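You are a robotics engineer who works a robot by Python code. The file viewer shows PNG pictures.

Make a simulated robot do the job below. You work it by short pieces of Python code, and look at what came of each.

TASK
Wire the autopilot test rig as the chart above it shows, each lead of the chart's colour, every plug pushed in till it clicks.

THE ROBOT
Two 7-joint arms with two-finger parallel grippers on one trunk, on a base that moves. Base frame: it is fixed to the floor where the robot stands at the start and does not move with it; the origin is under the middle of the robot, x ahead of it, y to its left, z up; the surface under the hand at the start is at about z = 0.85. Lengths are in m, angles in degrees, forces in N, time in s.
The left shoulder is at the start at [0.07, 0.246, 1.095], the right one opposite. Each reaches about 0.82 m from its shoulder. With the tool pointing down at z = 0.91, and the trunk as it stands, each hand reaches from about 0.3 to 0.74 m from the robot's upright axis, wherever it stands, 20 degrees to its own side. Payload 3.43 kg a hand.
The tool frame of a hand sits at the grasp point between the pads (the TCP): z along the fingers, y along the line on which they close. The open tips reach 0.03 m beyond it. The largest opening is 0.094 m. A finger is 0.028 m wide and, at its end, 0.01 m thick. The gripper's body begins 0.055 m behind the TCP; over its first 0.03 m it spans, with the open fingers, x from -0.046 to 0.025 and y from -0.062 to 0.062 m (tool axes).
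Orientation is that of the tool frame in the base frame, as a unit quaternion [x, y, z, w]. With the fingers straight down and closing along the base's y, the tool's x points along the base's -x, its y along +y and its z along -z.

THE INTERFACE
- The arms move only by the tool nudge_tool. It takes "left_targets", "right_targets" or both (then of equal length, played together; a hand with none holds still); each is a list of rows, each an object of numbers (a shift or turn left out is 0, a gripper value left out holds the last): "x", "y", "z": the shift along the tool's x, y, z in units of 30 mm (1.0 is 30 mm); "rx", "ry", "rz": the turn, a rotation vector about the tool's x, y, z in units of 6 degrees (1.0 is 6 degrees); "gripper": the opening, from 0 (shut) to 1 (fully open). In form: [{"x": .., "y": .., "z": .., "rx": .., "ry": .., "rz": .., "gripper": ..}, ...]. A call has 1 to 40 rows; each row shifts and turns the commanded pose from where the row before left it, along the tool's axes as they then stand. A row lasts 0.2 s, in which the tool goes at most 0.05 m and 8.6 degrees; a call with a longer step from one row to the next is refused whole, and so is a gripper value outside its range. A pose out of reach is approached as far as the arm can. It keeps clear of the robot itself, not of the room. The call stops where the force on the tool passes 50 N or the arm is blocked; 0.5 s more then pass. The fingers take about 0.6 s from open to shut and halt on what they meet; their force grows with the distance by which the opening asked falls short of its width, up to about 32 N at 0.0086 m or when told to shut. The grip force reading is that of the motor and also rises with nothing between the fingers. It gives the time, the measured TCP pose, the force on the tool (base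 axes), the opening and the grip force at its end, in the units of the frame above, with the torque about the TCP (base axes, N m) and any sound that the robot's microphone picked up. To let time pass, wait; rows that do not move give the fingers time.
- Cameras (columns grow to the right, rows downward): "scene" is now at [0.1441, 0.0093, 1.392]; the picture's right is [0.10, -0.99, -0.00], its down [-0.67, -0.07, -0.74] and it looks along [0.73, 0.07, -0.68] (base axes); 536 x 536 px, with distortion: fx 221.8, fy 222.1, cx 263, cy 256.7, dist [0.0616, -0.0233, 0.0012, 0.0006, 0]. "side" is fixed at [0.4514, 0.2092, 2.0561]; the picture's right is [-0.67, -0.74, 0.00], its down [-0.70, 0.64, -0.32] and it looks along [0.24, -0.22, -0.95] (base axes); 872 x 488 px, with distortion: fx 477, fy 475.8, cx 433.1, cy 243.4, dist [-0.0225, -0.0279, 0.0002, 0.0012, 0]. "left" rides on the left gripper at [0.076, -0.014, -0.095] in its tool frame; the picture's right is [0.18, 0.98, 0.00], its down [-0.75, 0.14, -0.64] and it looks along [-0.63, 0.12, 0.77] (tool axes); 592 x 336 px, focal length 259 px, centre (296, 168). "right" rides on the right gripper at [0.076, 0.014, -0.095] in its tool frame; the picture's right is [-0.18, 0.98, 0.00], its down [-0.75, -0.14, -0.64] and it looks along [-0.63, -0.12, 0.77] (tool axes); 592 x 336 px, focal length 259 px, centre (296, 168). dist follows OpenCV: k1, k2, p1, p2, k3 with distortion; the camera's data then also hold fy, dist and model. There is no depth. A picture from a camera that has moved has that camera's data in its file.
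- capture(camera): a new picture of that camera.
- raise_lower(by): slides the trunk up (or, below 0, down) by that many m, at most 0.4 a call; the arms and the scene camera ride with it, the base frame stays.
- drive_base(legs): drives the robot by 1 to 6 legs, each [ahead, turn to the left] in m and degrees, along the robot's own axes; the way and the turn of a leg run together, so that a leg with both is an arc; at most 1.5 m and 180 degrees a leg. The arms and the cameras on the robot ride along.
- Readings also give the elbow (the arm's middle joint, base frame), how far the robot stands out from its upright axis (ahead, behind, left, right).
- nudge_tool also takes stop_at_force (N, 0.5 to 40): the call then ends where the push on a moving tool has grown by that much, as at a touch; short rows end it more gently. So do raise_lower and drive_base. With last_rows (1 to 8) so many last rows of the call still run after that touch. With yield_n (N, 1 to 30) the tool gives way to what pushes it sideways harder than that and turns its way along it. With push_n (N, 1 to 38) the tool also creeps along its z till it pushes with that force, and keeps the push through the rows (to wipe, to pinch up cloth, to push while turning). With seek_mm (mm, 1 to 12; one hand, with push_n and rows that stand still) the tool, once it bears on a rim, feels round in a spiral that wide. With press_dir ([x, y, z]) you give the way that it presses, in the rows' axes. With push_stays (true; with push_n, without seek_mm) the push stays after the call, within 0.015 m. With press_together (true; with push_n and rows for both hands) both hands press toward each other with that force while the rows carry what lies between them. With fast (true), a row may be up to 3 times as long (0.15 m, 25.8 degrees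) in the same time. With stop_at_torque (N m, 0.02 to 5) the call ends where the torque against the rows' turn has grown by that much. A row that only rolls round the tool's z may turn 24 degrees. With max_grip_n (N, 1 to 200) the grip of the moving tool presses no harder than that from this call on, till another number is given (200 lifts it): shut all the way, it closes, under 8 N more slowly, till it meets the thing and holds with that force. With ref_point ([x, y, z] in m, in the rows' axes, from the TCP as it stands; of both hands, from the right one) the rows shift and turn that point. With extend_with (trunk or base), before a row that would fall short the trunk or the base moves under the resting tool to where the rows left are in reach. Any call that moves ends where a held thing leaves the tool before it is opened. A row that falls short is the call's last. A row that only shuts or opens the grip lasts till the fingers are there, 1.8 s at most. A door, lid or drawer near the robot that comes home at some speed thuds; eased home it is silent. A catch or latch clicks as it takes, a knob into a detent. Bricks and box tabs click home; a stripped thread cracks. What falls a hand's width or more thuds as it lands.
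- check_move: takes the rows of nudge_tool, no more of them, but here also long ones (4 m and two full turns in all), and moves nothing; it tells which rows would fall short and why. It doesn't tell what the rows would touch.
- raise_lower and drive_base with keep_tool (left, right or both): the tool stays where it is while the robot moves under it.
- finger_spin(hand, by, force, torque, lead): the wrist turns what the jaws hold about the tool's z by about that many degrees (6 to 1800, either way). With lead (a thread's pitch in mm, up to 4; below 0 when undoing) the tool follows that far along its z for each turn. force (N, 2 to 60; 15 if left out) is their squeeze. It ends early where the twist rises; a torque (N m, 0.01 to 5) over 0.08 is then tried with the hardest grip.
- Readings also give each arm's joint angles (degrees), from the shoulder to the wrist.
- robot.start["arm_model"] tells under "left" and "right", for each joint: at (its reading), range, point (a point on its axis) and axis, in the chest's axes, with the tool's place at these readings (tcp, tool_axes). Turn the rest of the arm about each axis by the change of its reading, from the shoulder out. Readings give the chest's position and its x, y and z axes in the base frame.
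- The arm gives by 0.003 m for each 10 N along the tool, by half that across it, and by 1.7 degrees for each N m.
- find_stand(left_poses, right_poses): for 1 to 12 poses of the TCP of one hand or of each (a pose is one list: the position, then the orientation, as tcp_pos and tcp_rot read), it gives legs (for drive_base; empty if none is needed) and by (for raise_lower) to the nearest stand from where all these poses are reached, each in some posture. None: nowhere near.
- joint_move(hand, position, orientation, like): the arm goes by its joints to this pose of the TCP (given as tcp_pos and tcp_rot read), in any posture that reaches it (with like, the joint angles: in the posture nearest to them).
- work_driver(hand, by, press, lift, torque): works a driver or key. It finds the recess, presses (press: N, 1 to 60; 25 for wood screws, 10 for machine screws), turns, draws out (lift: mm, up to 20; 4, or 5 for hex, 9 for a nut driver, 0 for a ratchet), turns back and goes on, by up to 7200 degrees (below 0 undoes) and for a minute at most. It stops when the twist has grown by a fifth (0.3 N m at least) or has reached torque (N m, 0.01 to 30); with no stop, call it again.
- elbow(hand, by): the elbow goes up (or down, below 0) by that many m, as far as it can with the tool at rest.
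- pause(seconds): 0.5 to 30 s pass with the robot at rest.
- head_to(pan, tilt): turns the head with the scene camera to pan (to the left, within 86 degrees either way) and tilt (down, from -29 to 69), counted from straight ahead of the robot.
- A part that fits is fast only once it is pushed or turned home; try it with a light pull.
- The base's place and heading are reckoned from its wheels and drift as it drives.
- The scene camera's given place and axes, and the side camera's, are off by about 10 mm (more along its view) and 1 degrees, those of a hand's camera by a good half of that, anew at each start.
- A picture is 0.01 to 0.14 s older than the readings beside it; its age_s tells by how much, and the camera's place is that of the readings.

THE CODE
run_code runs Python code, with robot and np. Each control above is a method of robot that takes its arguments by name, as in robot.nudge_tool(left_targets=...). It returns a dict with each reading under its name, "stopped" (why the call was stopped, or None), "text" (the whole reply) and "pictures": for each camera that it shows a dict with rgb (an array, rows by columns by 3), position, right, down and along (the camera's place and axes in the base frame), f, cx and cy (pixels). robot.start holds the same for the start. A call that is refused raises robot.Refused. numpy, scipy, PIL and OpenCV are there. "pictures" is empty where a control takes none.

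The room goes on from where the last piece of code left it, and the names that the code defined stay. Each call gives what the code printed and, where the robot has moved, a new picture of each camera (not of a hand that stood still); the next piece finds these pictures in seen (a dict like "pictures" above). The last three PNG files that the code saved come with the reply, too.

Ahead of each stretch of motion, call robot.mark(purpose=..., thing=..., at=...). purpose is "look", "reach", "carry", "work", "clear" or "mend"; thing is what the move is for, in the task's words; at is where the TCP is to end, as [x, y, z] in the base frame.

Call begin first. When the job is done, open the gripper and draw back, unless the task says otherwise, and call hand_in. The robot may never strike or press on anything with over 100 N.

Request:
begin()

```text
The code runs in /workdir/runs/start0.
time: 0.0
left_tcp_pos: [0.5386, 0.1183, 1.2214]
left_tcp_rot: [0.001, 1.0, 0.0, 0.0]
left_wrist_force: [-0.2, 1.0, 0.8]
left_moment: [0.03, -0.01, -0.03]
left_gripper_width: 0.0939
left_grasp_force: 0.0
left_joint angles: [150.0, 3.0, 32.0, 56.2, 24.3, -122.1, 66.7]
left_elbow: [0.2363, 0.245, 1.336]
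right_tcp_pos: [0.5366, -0.2357, 1.2642]
right_tcp_rot: [0.0, 1.0, -0.001, 0.0]
right_wrist_force: [0.1, -0.2, 1.3]
right_moment: [-0.03, 0.05, -0.04]
right_gripper_width: 0.0941
right_grasp_force: 0.1
right_joint angles: [144.8, 20.4, 49.8, 50.6, 79.8, 145.3, 142.9]
right_elbow: [0.246, -0.3243, 1.3104]
trunk travel left (down, up): [-0.675, 0.165]
robot x, y, heading: [-0.0007, -0.0014, -0.0]
stands out: [0.596, 0.272, 0.319, 0.403]
chest position: [-0.0004, -0.0018, 1.0945]
chest axes: [[1.0, 0.0, -0.0002], [0.0, 1.0, 0.0001], [0.0002, -0.0001, 1.0]]
head pan, tilt: [5.7, 42.4]
at 0 s; pictures: scene, right, left, side
```

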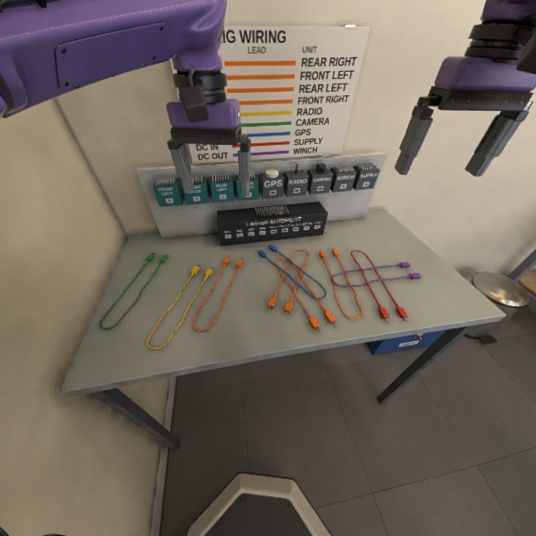

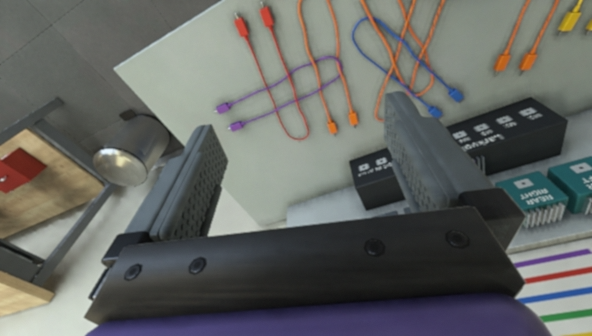

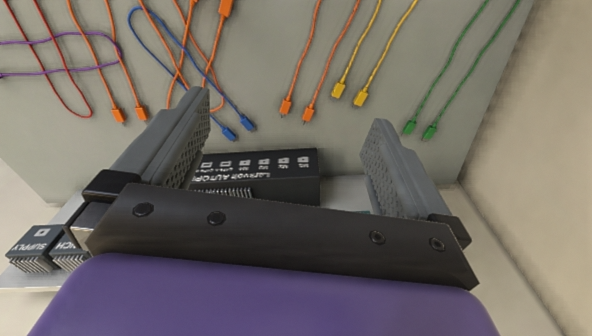

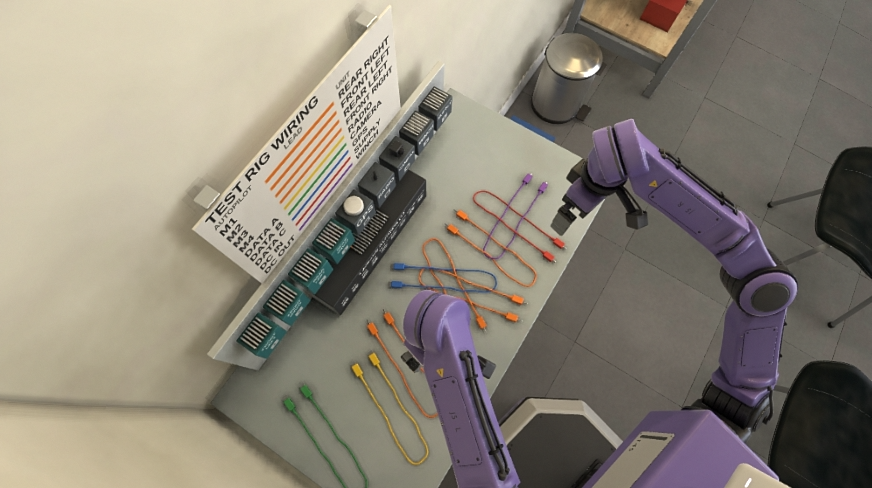

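```python
import numpy as np, cv2
from PIL import Image
S=robot.start
print(S.keys())
for k,p in S['pictures'].items():
    print(k,{a:(b if a!='rgb' else b.shape) for a,b in p.items()})
def crop(p,box,s,name):
    im=Image.fromarray(p['rgb'] if isinstance(p,dict) else p).crop(box)
    im=im.resize((int(im.width*s),int(im.height*s)),Image.BICUBIC); im.save(name)
crop(S['pictures']['scene'],(120,10,420,260),4,'a.png')
crop(S['pictures']['scene'],(80,220,460,380),3.5,'b.png')
crop(S['pictures']['side'],(180,0,600,420),3,'c.png')
print(S['arm_model'])
```

```text
dict_keys(['stopped', 'text', 'time', 'left_tcp_pos', 'left_tcp_rot', 'left_wrist_force', 'left_moment', 'left_gripper_width', 'left_grasp_force', 'left_joint angles', 'left_elbow', 'right_tcp_pos', 'right_tcp_rot', 'right_wrist_force', 'right_moment', 'right_gripper_width', 'right_grasp_force', 'right_joint angles', 'right_elbow', 'trunk travel left (down, up)', 'robot x, y, heading', 'stands out', 'chest position', 'chest axes', 'head pan, tilt', 'pictures', 'arm_model'])
scene {'position': array([0.1441, 0.0093, 1.392 ]), 'right': array([ 9.97e-02, -9.95e-01, -1.00e-04]), 'down': array([-0.6717, -0.0673, -0.7378]), 'along': array([ 0.7341,  0.0736, -0.675 ]), 'f': 221.8, 'cx': 263.0, 'cy': 256.7, 'fy': 222.1, 'dist': array([ 0.0616, -0.0233,  0.0012,  0.0006,  0.    ]), 'model': 'radial', 'age_s': 0.029, 'rgb': (536, 536, 3)}
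right {'position': array([ 0.46  , -0.223 ,  1.3607]), 'right': array([1.832e-01, 9.831e-01, 3.000e-04]), 'down': array([ 0.7535, -0.1406,  0.6422]), 'along': array([ 0.6314, -0.1174, -0.7665]), 'f': 258.8, 'cx': 296.0, 'cy': 168.0, 'age_s': 0.032, 'rgb': (336, 592, 3)}
left {'position': array([0.4623, 0.1043, 1.3166]), 'right': array([-1.839e-01,  9.830e-01, -3.000e-04]), 'down': array([0.7533, 0.141 , 0.6424]), 'along': array([ 0.6314,  0.118 , -0.7663]), 'f': 258.8, 'cx': 296.0, 'cy': 168.0, 'age_s': 0.039, 'rgb': (336, 592, 3)}
side {'position': array([0.4514, 0.2092, 2.0561]), 'right': array([-0.6739, -0.7389,  0.    ]), 'down': array([-0.6994,  0.6379, -0.3225]), 'along': array([ 0.2383, -0.2173, -0.9466]), 'f': 477.0, 'cx': 433.1, 'cy': 243.4, 'fy': 475.8, 'dist': array([-0.0225, -0.0279,  0.0002,  0.0012,  0.    ]), 'model': 'radial', 'age_s': 0.051, 'rgb': (488, 872, 3)}
{'left': {'at': [150.04, 2.97, 31.98, 56.22, 24.29, -122.09, 66.66], 'range': [[-66.0, 170.0], [-23.0, 147.0], [-147.0, 147.0], [2.0, 144.0], [-164.0, 164.0], [-164.0, 164.0], [-172.0, 172.0]], 'point': [[0.0698, 0.1771, 0.0001], [0.0698, 0.2463, 0.0001], [0.1131, 0.2508, 0.0752], [0.2364, 0.2456, 0.2387], [0.3326, 0.2117, 0.2826], [0.5372, 0.1183, 0.3165], [0.5373, 0.1182, 0.2615]], 'axis': [[0.0, -1.0, 0.0001], [-0.8664, 0.0, 0.4993], [-0.4986, -0.0518, -0.8653], [0.4369, 0.8471, -0.3025], [-0.8995, 0.4108, -0.1489], [-0.7954, -0.343, 0.4996], [-0.0007, 0.0001, 1.0]], 'slides': [False, False, False, False, False, False, False], 'tcp': [0.5373, 0.1182, 0.1265], 'tool_axes': [[-1.0, -0.0001, -0.0007], [-0.0001, 1.0, -0.0001], [0.0007, -0.0001, -1.0]]}, 'right': {'at': [144.77, 20.41, 49.8, 50.6, 79.85, 145.3, 142.9], 'range': [[-66.0, 170.0], [-23.0, 147.0], [-147.0, 147.0], [2.0, 144.0], [-164.0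, 164.0], [-164.0, 164.0], [-172.0, 172.0]], 'point': [[0.0698, -0.177, 0.0001], [0.0698, -0.2462, 0.0001], [0.1168, -0.2765, 0.0666], [0.2465, -0.326, 0.2172], [0.3391, -0.3119, 0.2769], [0.5368, -0.2364, 0.3603], [0.5368, -0.2364, 0.3053]], 'axis': [[0.0, -1.0, 0.0001], [0.817, 0.0, -0.5767], [0.5405, -0.3487, 0.7657], [-0.4942, 0.605, 0.6243], [0.8692, 0.3318, 0.3665], [0.5226, 0.6906, -0.5], [0.0002, 0.0002, -1.0]], 'slides': [False, False, False, False, False, False, False], 'tcp': [0.5369, -0.2364, 0.1703], 'tool_axes': [[-1.0, 0.0002, -0.0002], [0.0002, 1.0, 0.0002], [0.0002, 0.0002, -1.0]]}}
at 0 s; pictures: a.png, b.png, c.png
```

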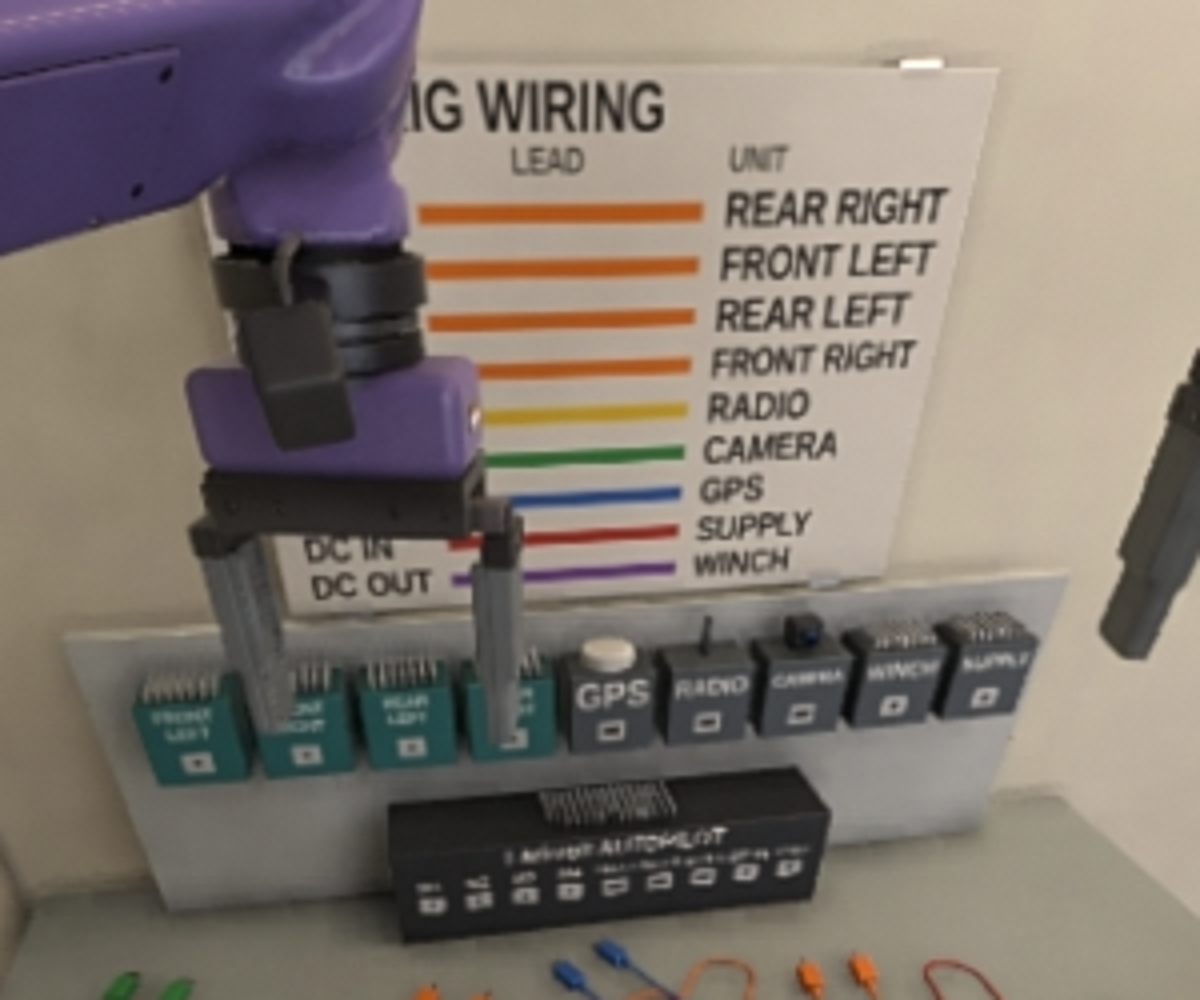

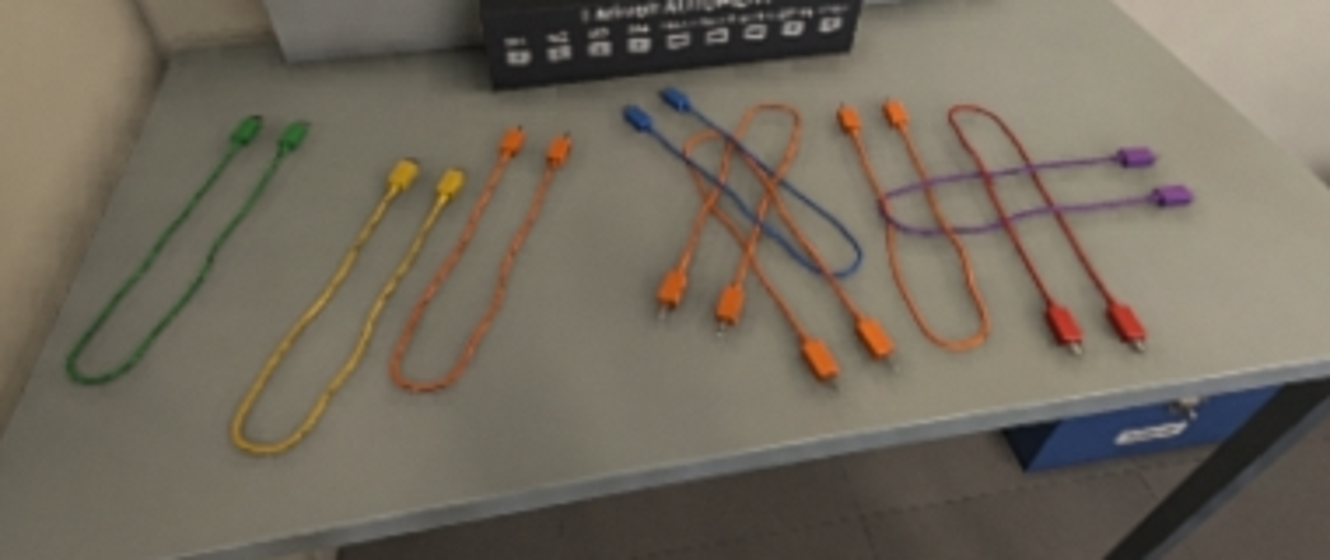

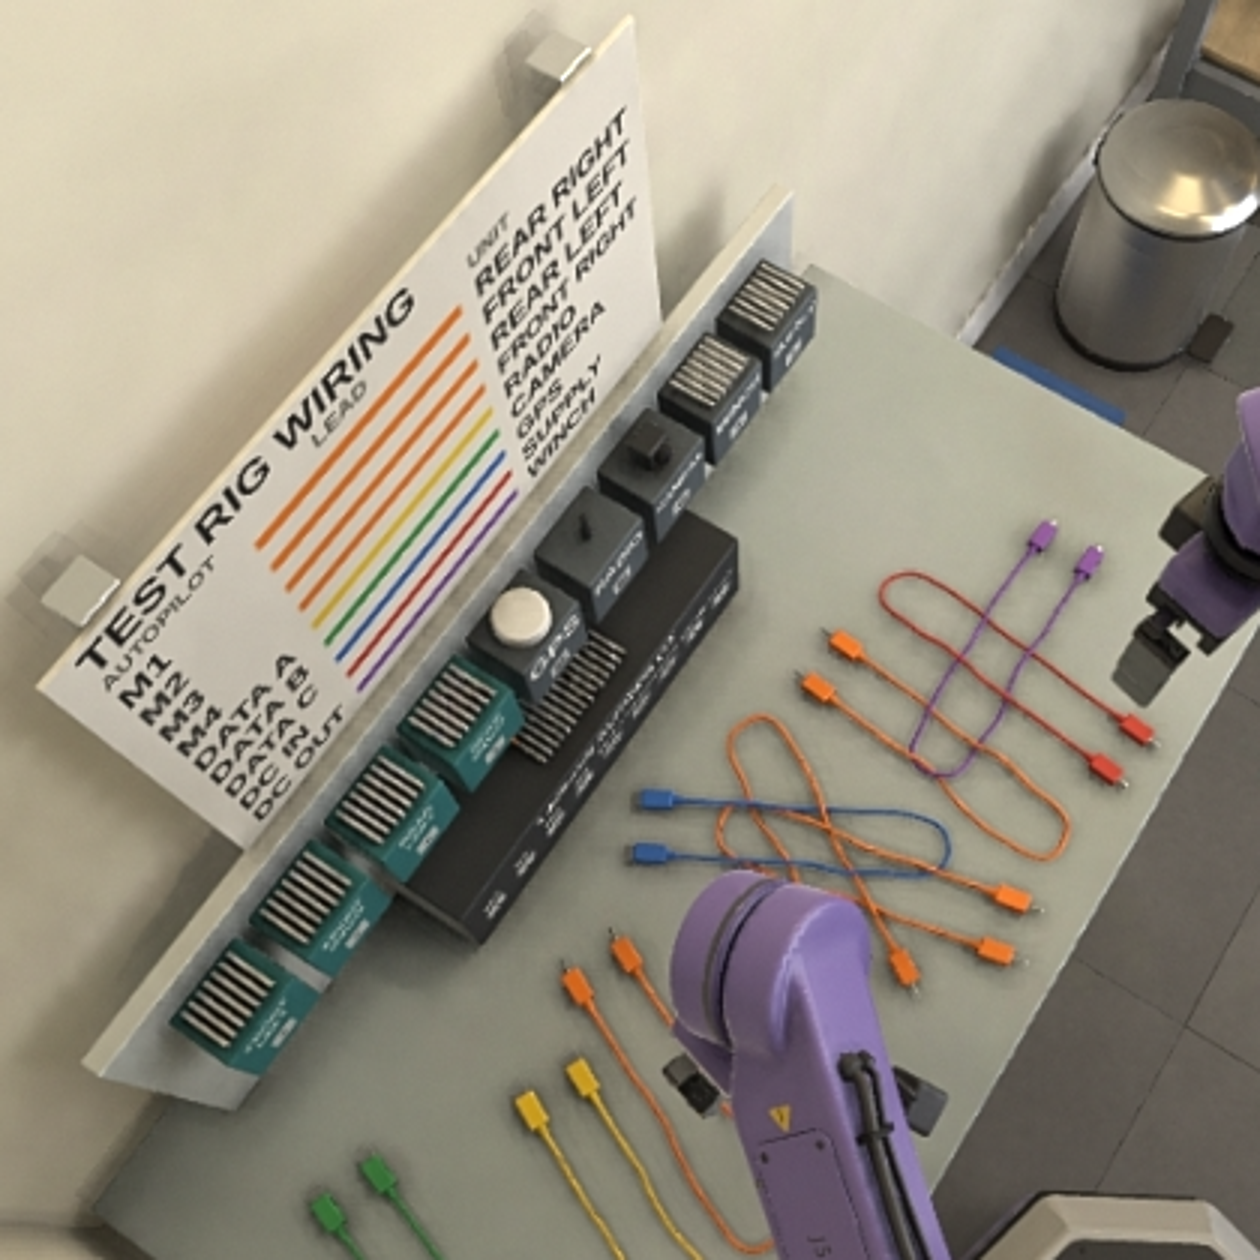

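```python
from scipy.spatial.transform import Rotation as Rot
from scipy.optimize import least_squares
def K_of(p): return np.array([[p['f'],0,p['cx']],[0,p.get('fy',p['f']),p['cy']],[0,0,1.]])
def D_of(p): return np.array(p.get('dist',np.zeros(5)),float)
def R_of(p):
    R=np.array([p['right'],p['down'],p['along']],float).T
    u,_,v=np.linalg.svd(R); return u@v
def ray(p,uv):
    n=cv2.undistortPointsIter(np.array([[uv]],float),K_of(p),D_of(p),None,None,(3,100,1e-9))[0,0]
    d=R_of(p)@np.array([n[0],n[1],1.]); return np.array(p['position'],float),d/np.linalg.norm(d)
def proj(p,X):
    X=np.atleast_2d(np.array(X,float)); c=(X-p['position'])@R_of(p)
    return cv2.projectPoints(c,np.zeros(3),np.zeros(3),K_of(p),D_of(p))[0][:,0]
def onz(p,uv,z):
    o,d=ray(p,uv); return o+d*(z-o[2])/d[2]
def onx(p,uv,x):
    o,d=ray(p,uv); return o+d*(x-o[0])/d[0]
def tri(obs):
    A=np.zeros((3,3));b=np.zeros(3)
    for p,uv in obs:
        o,d=ray(p,uv);M=np.eye(3)-np.outer(d,d);A+=M;b+=M@o
    X=np.linalg.solve(A,b)
    return X,[np.round(proj(p,X)[0]-uv,1) for p,uv in obs]
np.set_printoptions(precision=4,suppress=True,linewidth=150)
P0=S['pictures']
def gcrop(p,box,s,name,step=10,marks=None):
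    a=p['rgb'] if isinstance(p,dict) else p
    x0,y0,x1,y1=box
    im=cv2.resize(np.ascontiguousarray(a[y0:y1,x0:x1]),None,fx=s,fy=s,interpolation=cv2.INTER_CUBIC)
    H,W=im.shape[:2]
    for x in range((x0//step+1)*step,x1,step):
        u=int((x-x0+.5)*s); cv2.line(im,(u,0),(u,8),(255,255,0),1); cv2.line(im,(u,H-8),(u,H),(255,255,0),1)
        if x%(2*step)==0: cv2.putText(im,str(x),(u-14,22),0,.45,(255,255,0),1)
    for y in range((y0//step+1)*step,y1,step):
        v=int((y-y0+.5)*s); cv2.line(im,(0,v),(8,v),(255,255,0),1); cv2.line(im,(W-8,v),(W,v),(255,255,0),1)
        if y%(2*step)==0: cv2.putText(im,str(y),(10,v+5),0,.45,(255,255,0),1)
    if marks is not None:
        for m in marks:
            cv2.drawMarker(im,(int((m[0]-x0+.5)*s),int((m[1]-y0+.5)*s)),(0,255,255),cv2.MARKER_CROSS,9,1)
    if name: Image.fromarray(im).save(name)
    return im
gcrop(P0['left'],(90,0,450,220),4,'a.png')
gcrop(P0['right'],(200,0,592,240),4,'b.png')
gcrop(P0['scene'],(145,160,390,260),6,'c.png')
```

```text
at 0 s; pictures: a.png, b.png, c.png
```

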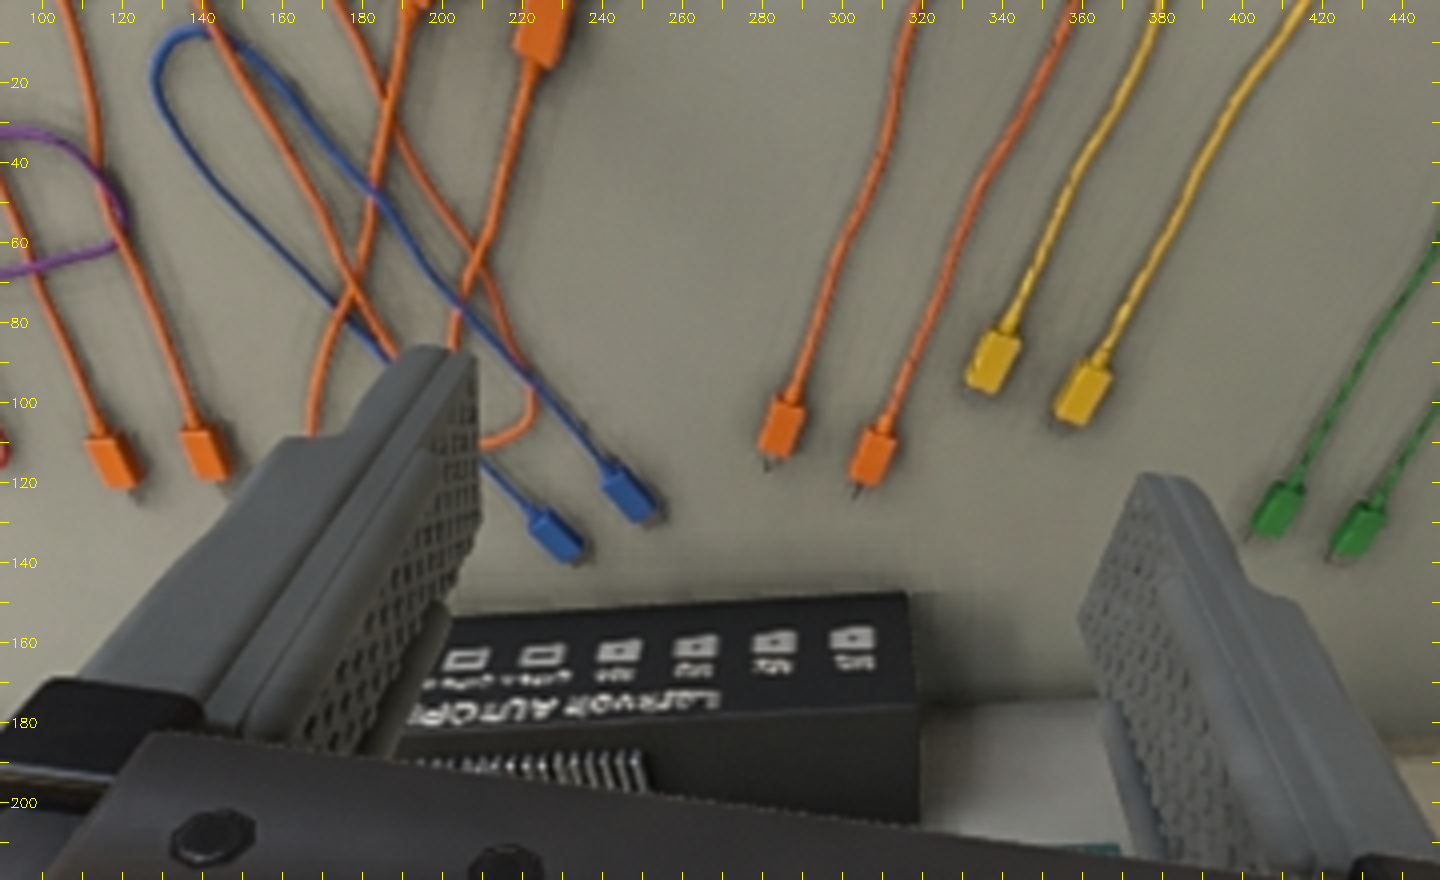

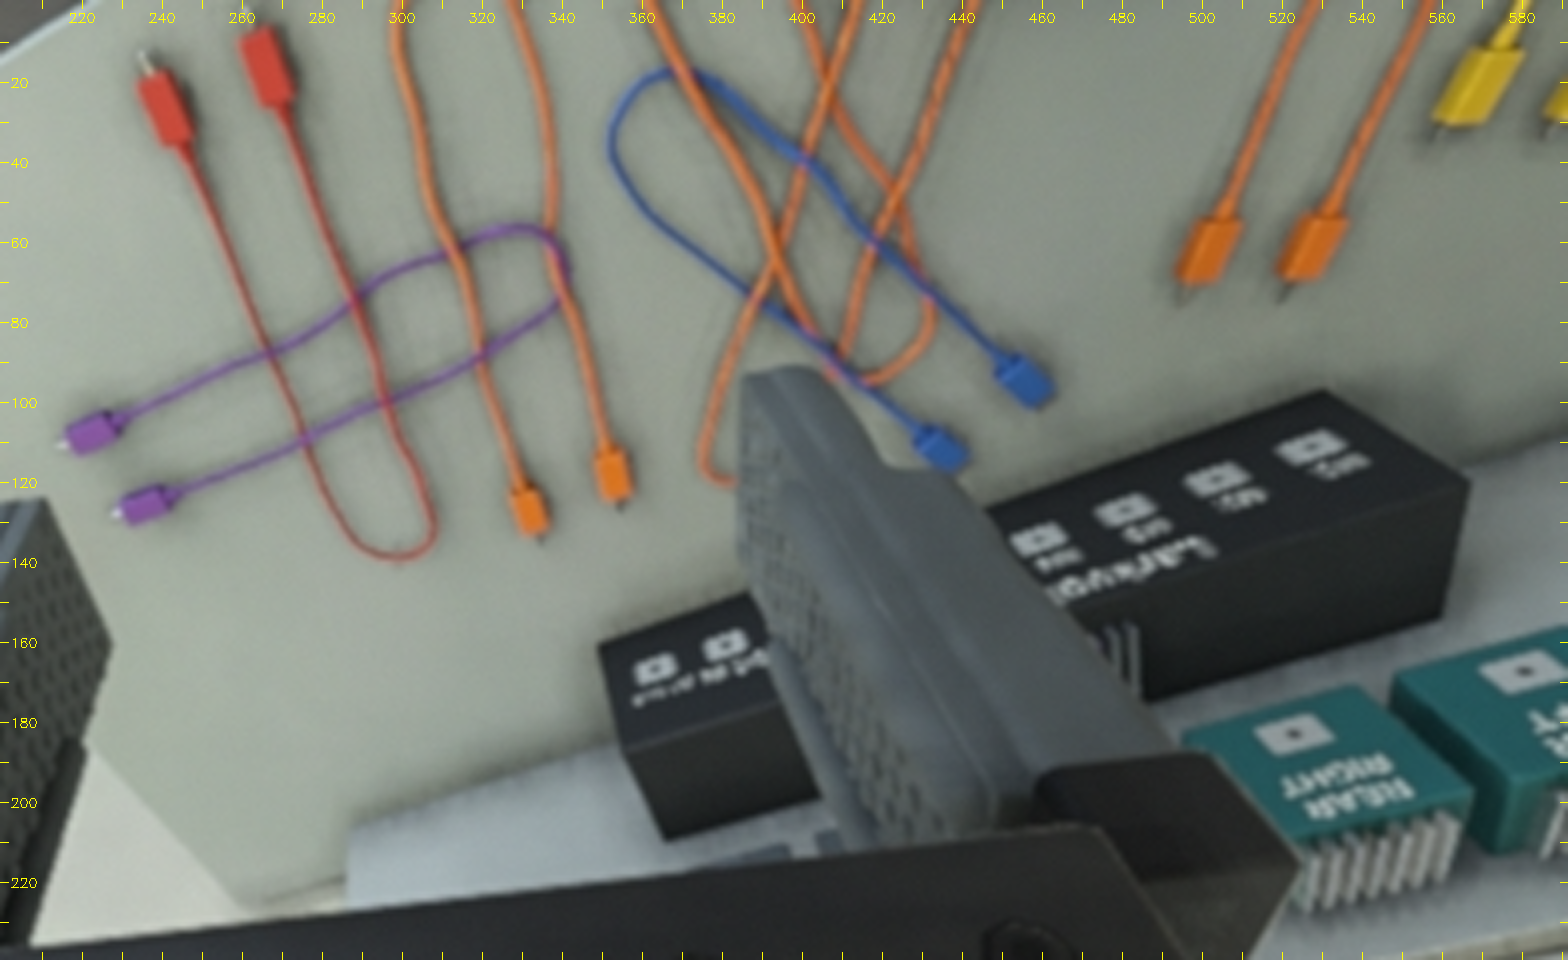

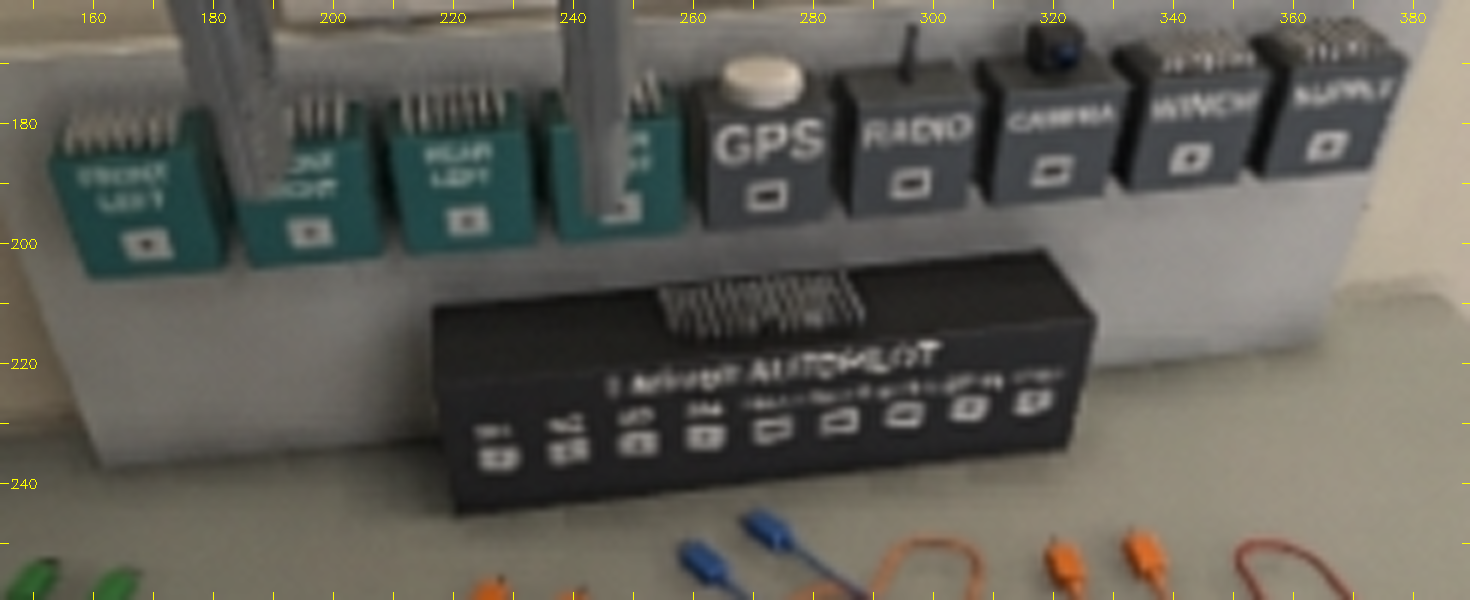

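```python
gcrop(P0['side'],(370,160,580,345),7,'a.png')
gcrop(P0['side'],(230,250,440,488),5,'b.png')
gcrop(P0['scene'],(135,235,430,340),5,'c.png')
```

```text
at 0 s; pictures: a.png, b.png, c.png
```

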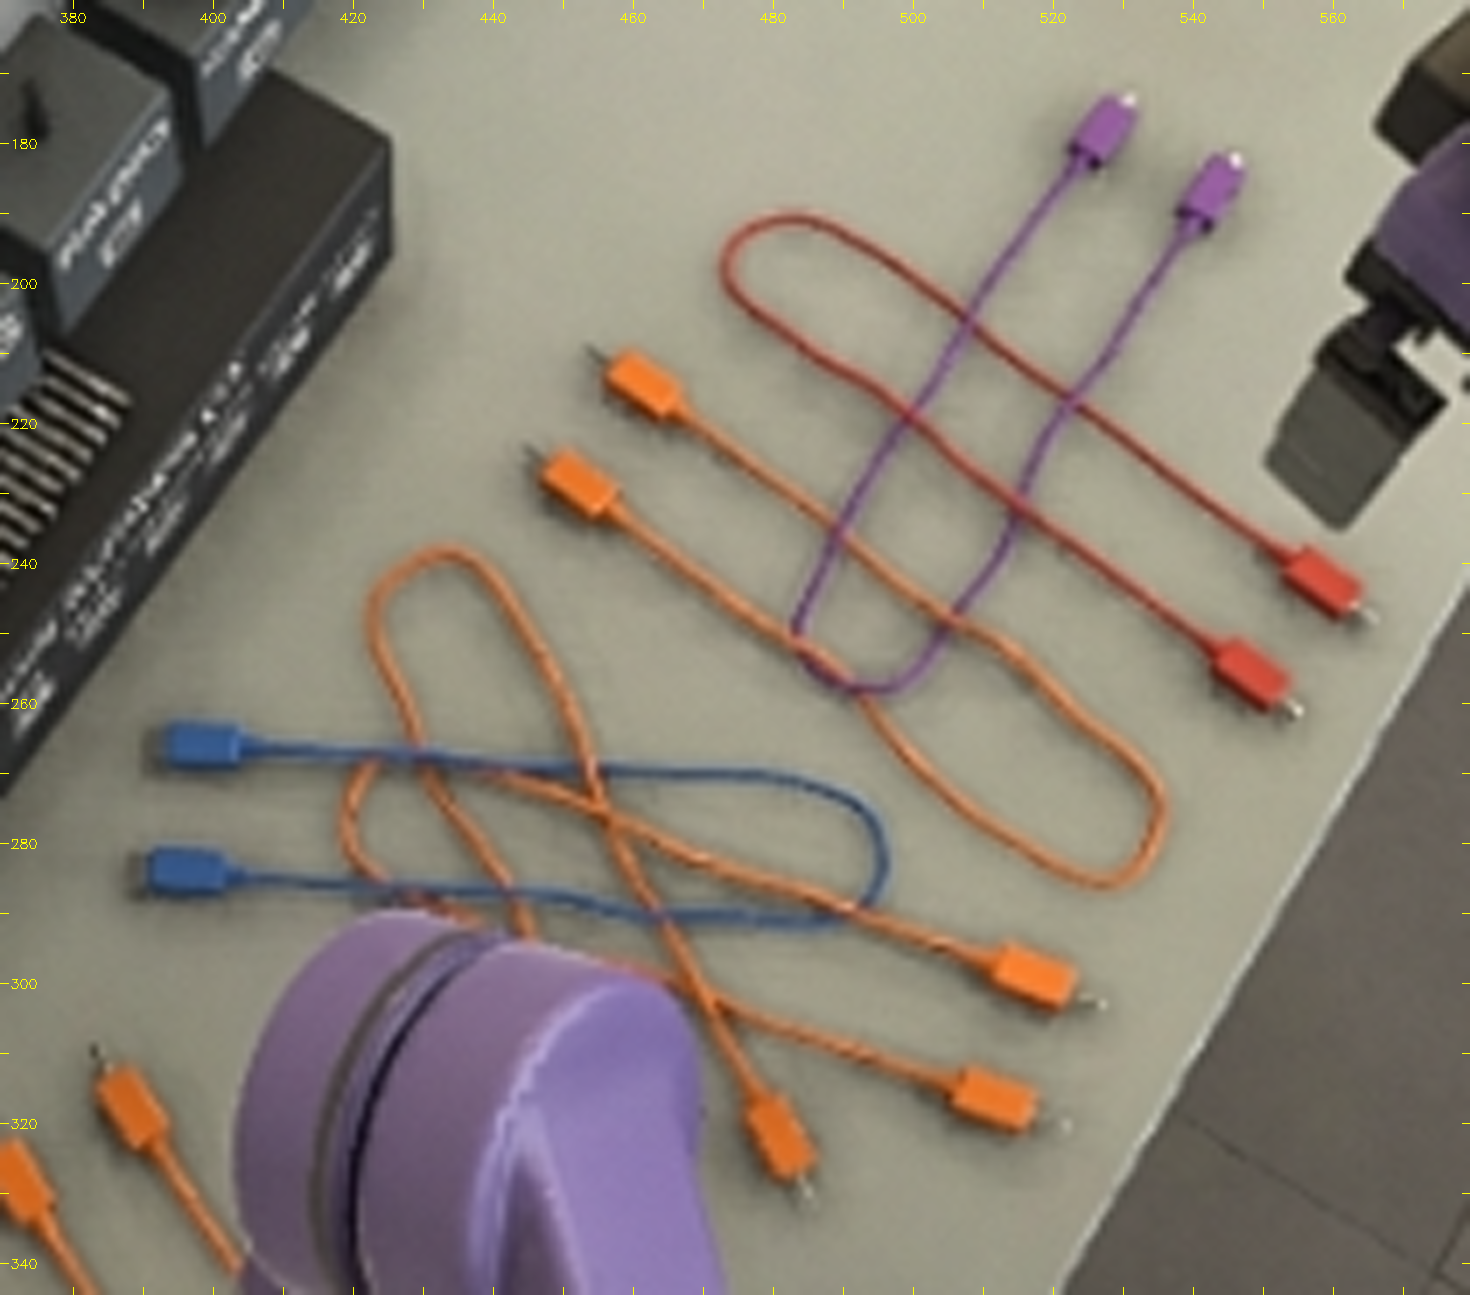

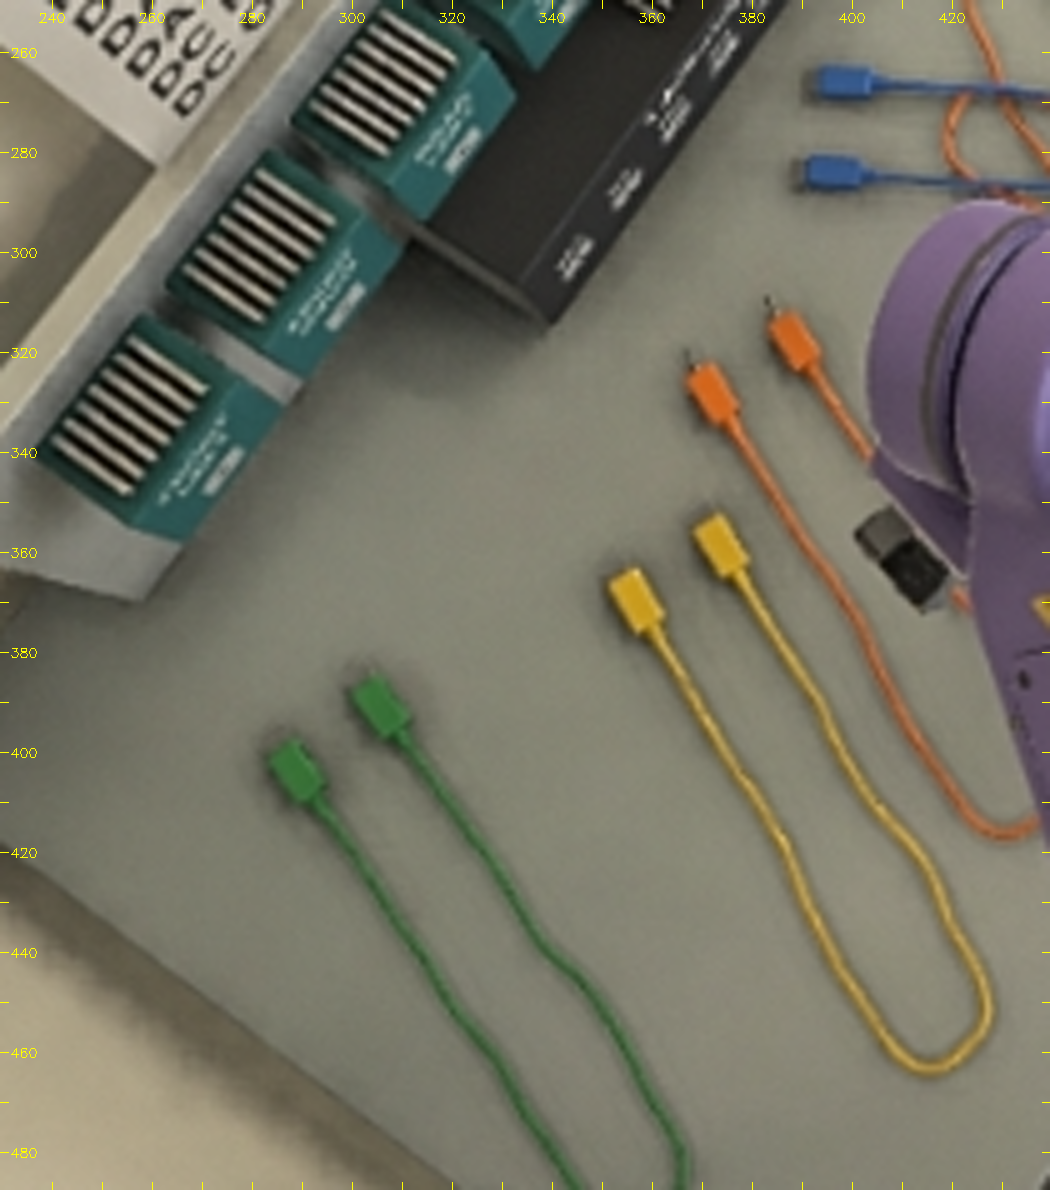

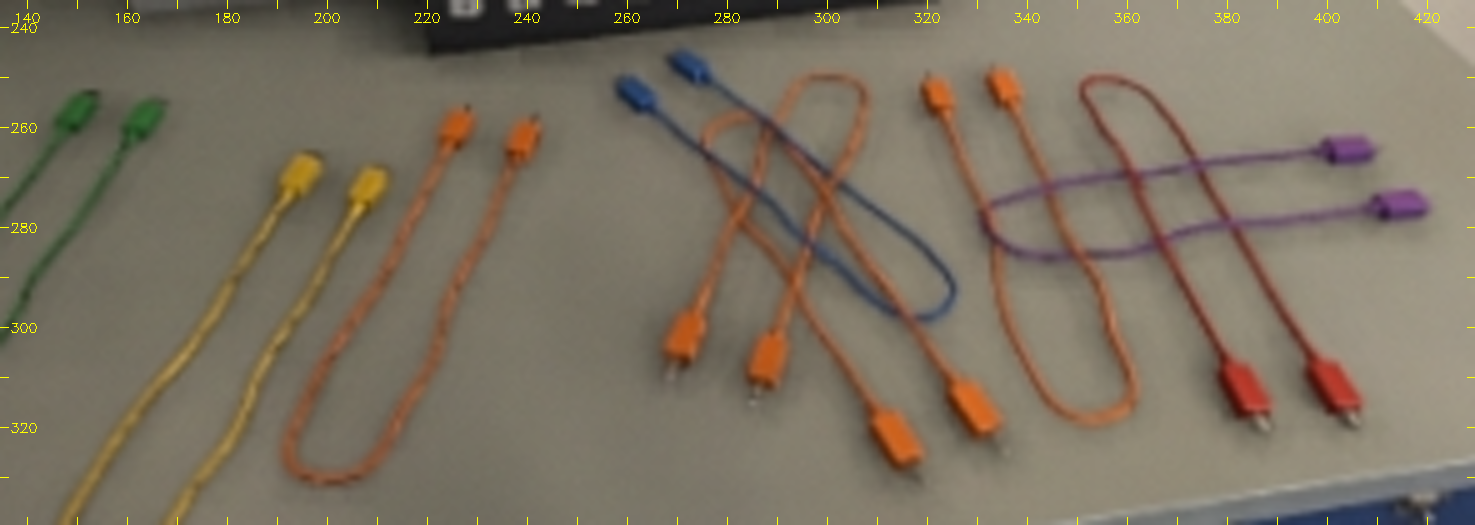

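```python
obs0={
'scene':dict(G1=(149.7,256.7),G2=(163.1,258.7),Y1=(194.7,269.5),Y2=(208.3,271.9),OA1=(225.9,260.1),OA2=(239.1,262.5),B1=(261.5,253.1),B2=(272.3,247.9),OB1=(271.3,302.1),OB2=(287.9,306.5),OC1=(313.7,321.9),OC2=(329.1,315.9),OD1=(321.9,253.3),OD2=(335.1,251.7),R1=(383.5,312.1),R2=(401.5,311.5),P1=(404.1,264.5),P2=(414.5,275.5),
 FL=(169,200.2),FR=(196.3,198.3),RL=(222.5,196.3),RR=(247.8,194.2),GPS=(272.3,192.2),RAD=(296.3,190),CAM=(319.8,188),WIN=(342.8,185.8),SUP=(365.5,183.8),M1=(227.7,235.8),M2=(239.2,234.7),M3=(250.7,233.3),M4=(262,232.3),DA=(273.2,231),DB=(284.3,229.8),DC=(295.2,228.7),DI=(305.8,227.5),DO=(316.7,226.3)),
'side':dict(P1=(527.1,178.2),P2=(542.4,186.8),OD2=(461.6,214.5),OD1=(452.2,228.6),R2=(558.4,242.6),R1=(548.2,255.9),B2=(398.4,265.9),B1=(396.2,283.9),OC2=(517.1,299.1),OC1=(511.5,316.5),OB2=(480.9,322.2),OA2=(388.2,317.8),OA1=(371.9,328.1),Y2=(373.7,358.7),Y1=(356.7,369.7),G2=(305.7,390.9),G1=(288.9,403.7),FL=(274.3,343.7),FR=(298.5,310.7),RL=(322.1,279.9),RAD=(387,192.7),CAM=(406.5,166.5)),
'left':dict(OD2=(118,115),OD1=(141,112.8),B2=(228.5,133.5),B1=(246.8,123.5),OA2=(284.8,106.5),OA1=(307.5,113.5),Y2=(337.8,89.8),Y1=(360,98.3),G2=(408.5,127),G1=(429,132),M1=(302.5,159),M2=(283,160),M3=(263.5,161),M4=(244.5,162.3),DA=(225,163.3),DB=(206,164.3),SUP=(42,232.5)),
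'right':dict(R2=(241,26.8),R1=(266.5,16.5),P2=(222.5,107.5),P1=(236,125.8),OD2=(331.8,126.8),OD1=(352.8,118.3),B2=(434.8,111.8),B1=(455.8,94.5),OA2=(501.8,62.3),OA1=(527.5,61.5),Y2=(568.8,21.3),M1=(527.3,111),M2=(503.8,119.3),M3=(481,127),M4=(459.3,134.5),DI=(380.8,160.8),DO=(363.3,166.5),RR=(523,183),RL=(580.5,167.3))}
PL=['G1','G2','Y1','Y2','OA1','OA2','B1','B2','OB1','OB2','OC1','OC2','OD1','OD2','R1','R2','P1','P2']
UN=['FL','FR','RL','RR','GPS','RAD','CAM','WIN','SUP']; AP=['M1','M2','M3','M4','DA','DB','DC','DI','DO']
def corr(p,e):
    q=dict(p); R=R_of(p); q['position']=np.array(p['position'])+R@e[:3]; R2=R@Rot.from_rotvec(e[3:6]).as_matrix()
    q['right'],q['down'],q['along']=R2.T; return q
cams=['scene','side','left','right']
def unpack(v):
    E={c:v[6*i:6*i+6] for i,c in enumerate(cams)}
    zp,yaw,ux,uy,uz,up,ax,ay,az,ap=v[24:34]
    X={n:np.r_[v[34+2*i:36+2*i],zp] for i,n in enumerate(PL)}
    t=np.array([np.sin(yaw),-np.cos(yaw),0])
    for i,n in enumerate(UN): X[n]=np.array([ux,uy,uz])+t*up*(i-4)
    for i,n in enumerate(AP): X[n]=np.array([ax,ay,az])+t*ap*(i-4)
    return E,X
def res(v):
    E,X=unpack(v); r=[]
    for c in cams:
        q=corr(P0[c],E[c]); ns=list(obs0[c]); r+=list(((proj(q,[X[n] for n in ns])-np.array([obs0[c][n] for n in ns]))/.35).ravel())
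        sp,sr=(.007,.012) if c in('scene','side') else (.0035,.007)
        r+=list(E[c][:3]/sp)+list(E[c][3:]/sr)
    return np.array(r)
v0=np.r_[np.zeros(24),.856,0,.8,.03,1.0,.08,.76,.03,.89,.04,np.concatenate([onz(P0['scene'],obs0['scene'][n],.856)[:2] for n in PL])]
so=least_squares(res,v0,loss='soft_l1'); E0,X0=unpack(so.x)
print(np.sqrt(np.mean(so.fun**2)),so.x[24:34]); cov=np.linalg.inv(so.jac.T@so.jac); print(np.sqrt(np.diag(cov))[24:34])
for c in cams: print(c,E0[c])
for n in X0: print(n,X0[n])
C0={c:corr(P0[c],E0[c]) for c in cams}
```

```text
0.5118714282577128 [0.8457 0.2621 0.8724 0.0318 1.021  0.0852 0.8374 0.0225 0.8832 0.0426]
[0.007  0.0052 0.0056 0.0043 0.0056 0.0009 0.0056 0.0042 0.0068 0.0004]
scene [0.0098 0.0063 0.0207 0.0021 0.008  0.0094]
side [-0.0034 -0.0063  0.0025  0.0129  0.0071 -0.0052]
left [ 0.0057  0.0001 -0.0081 -0.0037  0.0008 -0.0038]
right [-0.0008  0.0002  0.0007 -0.0042 -0.0069 -0.001 ]
G1 [0.6986 0.446  0.8457]
G2 [0.695  0.3971 0.8457]
Y1 [0.6518 0.273  0.8457]
Y2 [0.6438 0.2248 0.8457]
OA1 [0.7047 0.1794 0.8457]
OA2 [0.6973 0.1315 0.8457]
B1 [0.751  0.0585 0.8457]
B2 [0.7841 0.0214 0.8457]
OB1 [0.542  0.0114 0.8457]
OB2 [ 0.5309 -0.0361  0.8457]
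OC1 [ 0.4888 -0.1043  0.8457]
OC2 [ 0.5111 -0.1473  0.8457]
OD1 [ 0.7672 -0.1561  0.8457]
OD2 [ 0.7809 -0.2038  0.8457]
R1 [ 0.538  -0.2941  0.8457]
R2 [ 0.5452 -0.3428  0.8457]
P1 [ 0.7373 -0.4196  0.8457]
P2 [ 0.6886 -0.4329  0.8457]
FL [0.7841 0.3608 1.021 ]
FR [0.8062 0.2786 1.021 ]
RL [0.8283 0.1963 1.021 ]
RR [0.8503 0.1141 1.021 ]
GPS [0.8724 0.0318 1.021 ]
RAD [ 0.8945 -0.0505  1.021 ]
CAM [ 0.9166 -0.1327  1.021 ]
WIN [ 0.9386 -0.215   1.021 ]
SUP [ 0.9607 -0.2972  1.021 ]
M1 [0.7933 0.1869 0.8832]
M2 [0.8043 0.1458 0.8832]
M3 [0.8154 0.1047 0.8832]
M4 [0.8264 0.0636 0.8832]
DA [0.8374 0.0225 0.8832]
DB [ 0.8485 -0.0187  0.8832]
DC [ 0.8595 -0.0598  0.8832]
DI [ 0.8705 -0.1009  0.8832]
DO [ 0.8816 -0.142   0.8832]
at 0 s; pictures: none, as the robot has not moved
```

```python
yaw=so.x[25]
def Rz(a): return Rot.from_euler('z',a).as_matrix()
def ortho(p,z,ur,vr,res_,yaw=0,step=.1):
    us=np.arange(ur[1],ur[0],-res_); vs=np.arange(vr[1],vr[0],-res_)
    V,U=np.meshgrid(vs,us); X=np.c_[U.ravel(),V.ravel(),np.full(U.size,z)]@Rz(yaw).T
    c=(X-p['position'])@R_of(p); x=c[:,0]/c[:,2]; y=c[:,1]/c[:,2]; k=D_of(p); r2=x*x+y*y
    g=1+k[0]*r2+k[1]*r2*r2; xd=x*g+2*k[2]*x*y+k[3]*(r2+2*x*x); yd=y*g+k[2]*(r2+2*y*y)+2*k[3]*x*y
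    K=K_of(p); mu=K[0,0]*xd+K[0,2]; mv=K[1,1]*yd+K[1,2]; bad=(c[:,2]<=0)|(r2>3.2); mu[bad]=-10
    im=cv2.remap(p['rgb'],mu.reshape(U.shape).astype('f4'),mv.reshape(U.shape).astype('f4'),cv2.INTER_CUBIC)
    if step:
        for u in np.arange(np.ceil(ur[0]/step)*step,ur[1],step):
            r=int(round((ur[1]-u)/res_)); im[r:r+1,::4]=(255,255,0); cv2.putText(im,'%.2f'%u,(2,r-2),0,.4,(255,255,0),1)
        for v in np.arange(np.ceil(vr[0]/step)*step,vr[1],step):
            c_=int(round((vr[1]-v)/res_)); im[::4,c_:c_+1]=(255,255,0); cv2.putText(im,'%.2f'%v,(c_+2,12),0,.4,(255,255,0),1)
    return im
Image.fromarray(ortho(C0['scene'],.843,(.3,1.05),(-.9,.55),.001,yaw)).save('a.png')
Image.fromarray(ortho(C0['side'],.843,(.3,1.05),(-.9,.55),.001,yaw)).save('b.png')
Image.fromarray(ortho(C0['scene'],0,(-.2,1.2),(-1.2,.8),.002,yaw)).save('c.png')
for n in X0: print(n,Rz(-yaw)@X0[n])
```

```text
G1 [0.7903 0.2498 0.8457]
G2 [0.7742 0.2034 0.8457]
Y1 [0.7003 0.0947 0.8457]
Y2 [0.6801 0.0503 0.8457]
OA1 [ 0.7271 -0.0094  0.8457]
OA2 [ 0.7076 -0.0537  0.8457]
B1 [ 0.7405 -0.1381  0.8457]
B2 [ 0.7629 -0.1825  0.8457]
OB1 [ 0.5265 -0.1294  0.8457]
OB2 [ 0.5034 -0.1724  0.8457]
OC1 [ 0.4451 -0.2274  0.8457]
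OC2 [ 0.4555 -0.2747  0.8457]
OD1 [ 0.7006 -0.3495  0.8457]
OD2 [ 0.7014 -0.3992  0.8457]
R1 [ 0.4434 -0.4235  0.8457]
R2 [ 0.4377 -0.4724  0.8457]
P1 [ 0.6034 -0.5963  0.8457]
P2 [ 0.5529 -0.5966  0.8457]
FL [0.8508 0.1453 1.021 ]
FR [0.8508 0.0601 1.021 ]
RL [ 0.8508 -0.025   1.021 ]
RR [ 0.8508 -0.1102  1.021 ]
GPS [ 0.8508 -0.1954  1.021 ]
RAD [ 0.8508 -0.2805  1.021 ]
CAM [ 0.8508 -0.3657  1.021 ]
WIN [ 0.8508 -0.4509  1.021 ]
SUP [ 0.8508 -0.536   1.021 ]
M1 [ 0.8146 -0.0251  0.8832]
M2 [ 0.8146 -0.0676  0.8832]
M3 [ 0.8146 -0.1102  0.8832]
M4 [ 0.8146 -0.1528  0.8832]
DA [ 0.8146 -0.1953  0.8832]
DB [ 0.8146 -0.2379  0.8832]
DC [ 0.8146 -0.2805  0.8832]
DI [ 0.8146 -0.323   0.8832]
DO [ 0.8146 -0.3656  0.8832]
at 0 s; pictures: a.png, b.png, c.png
```

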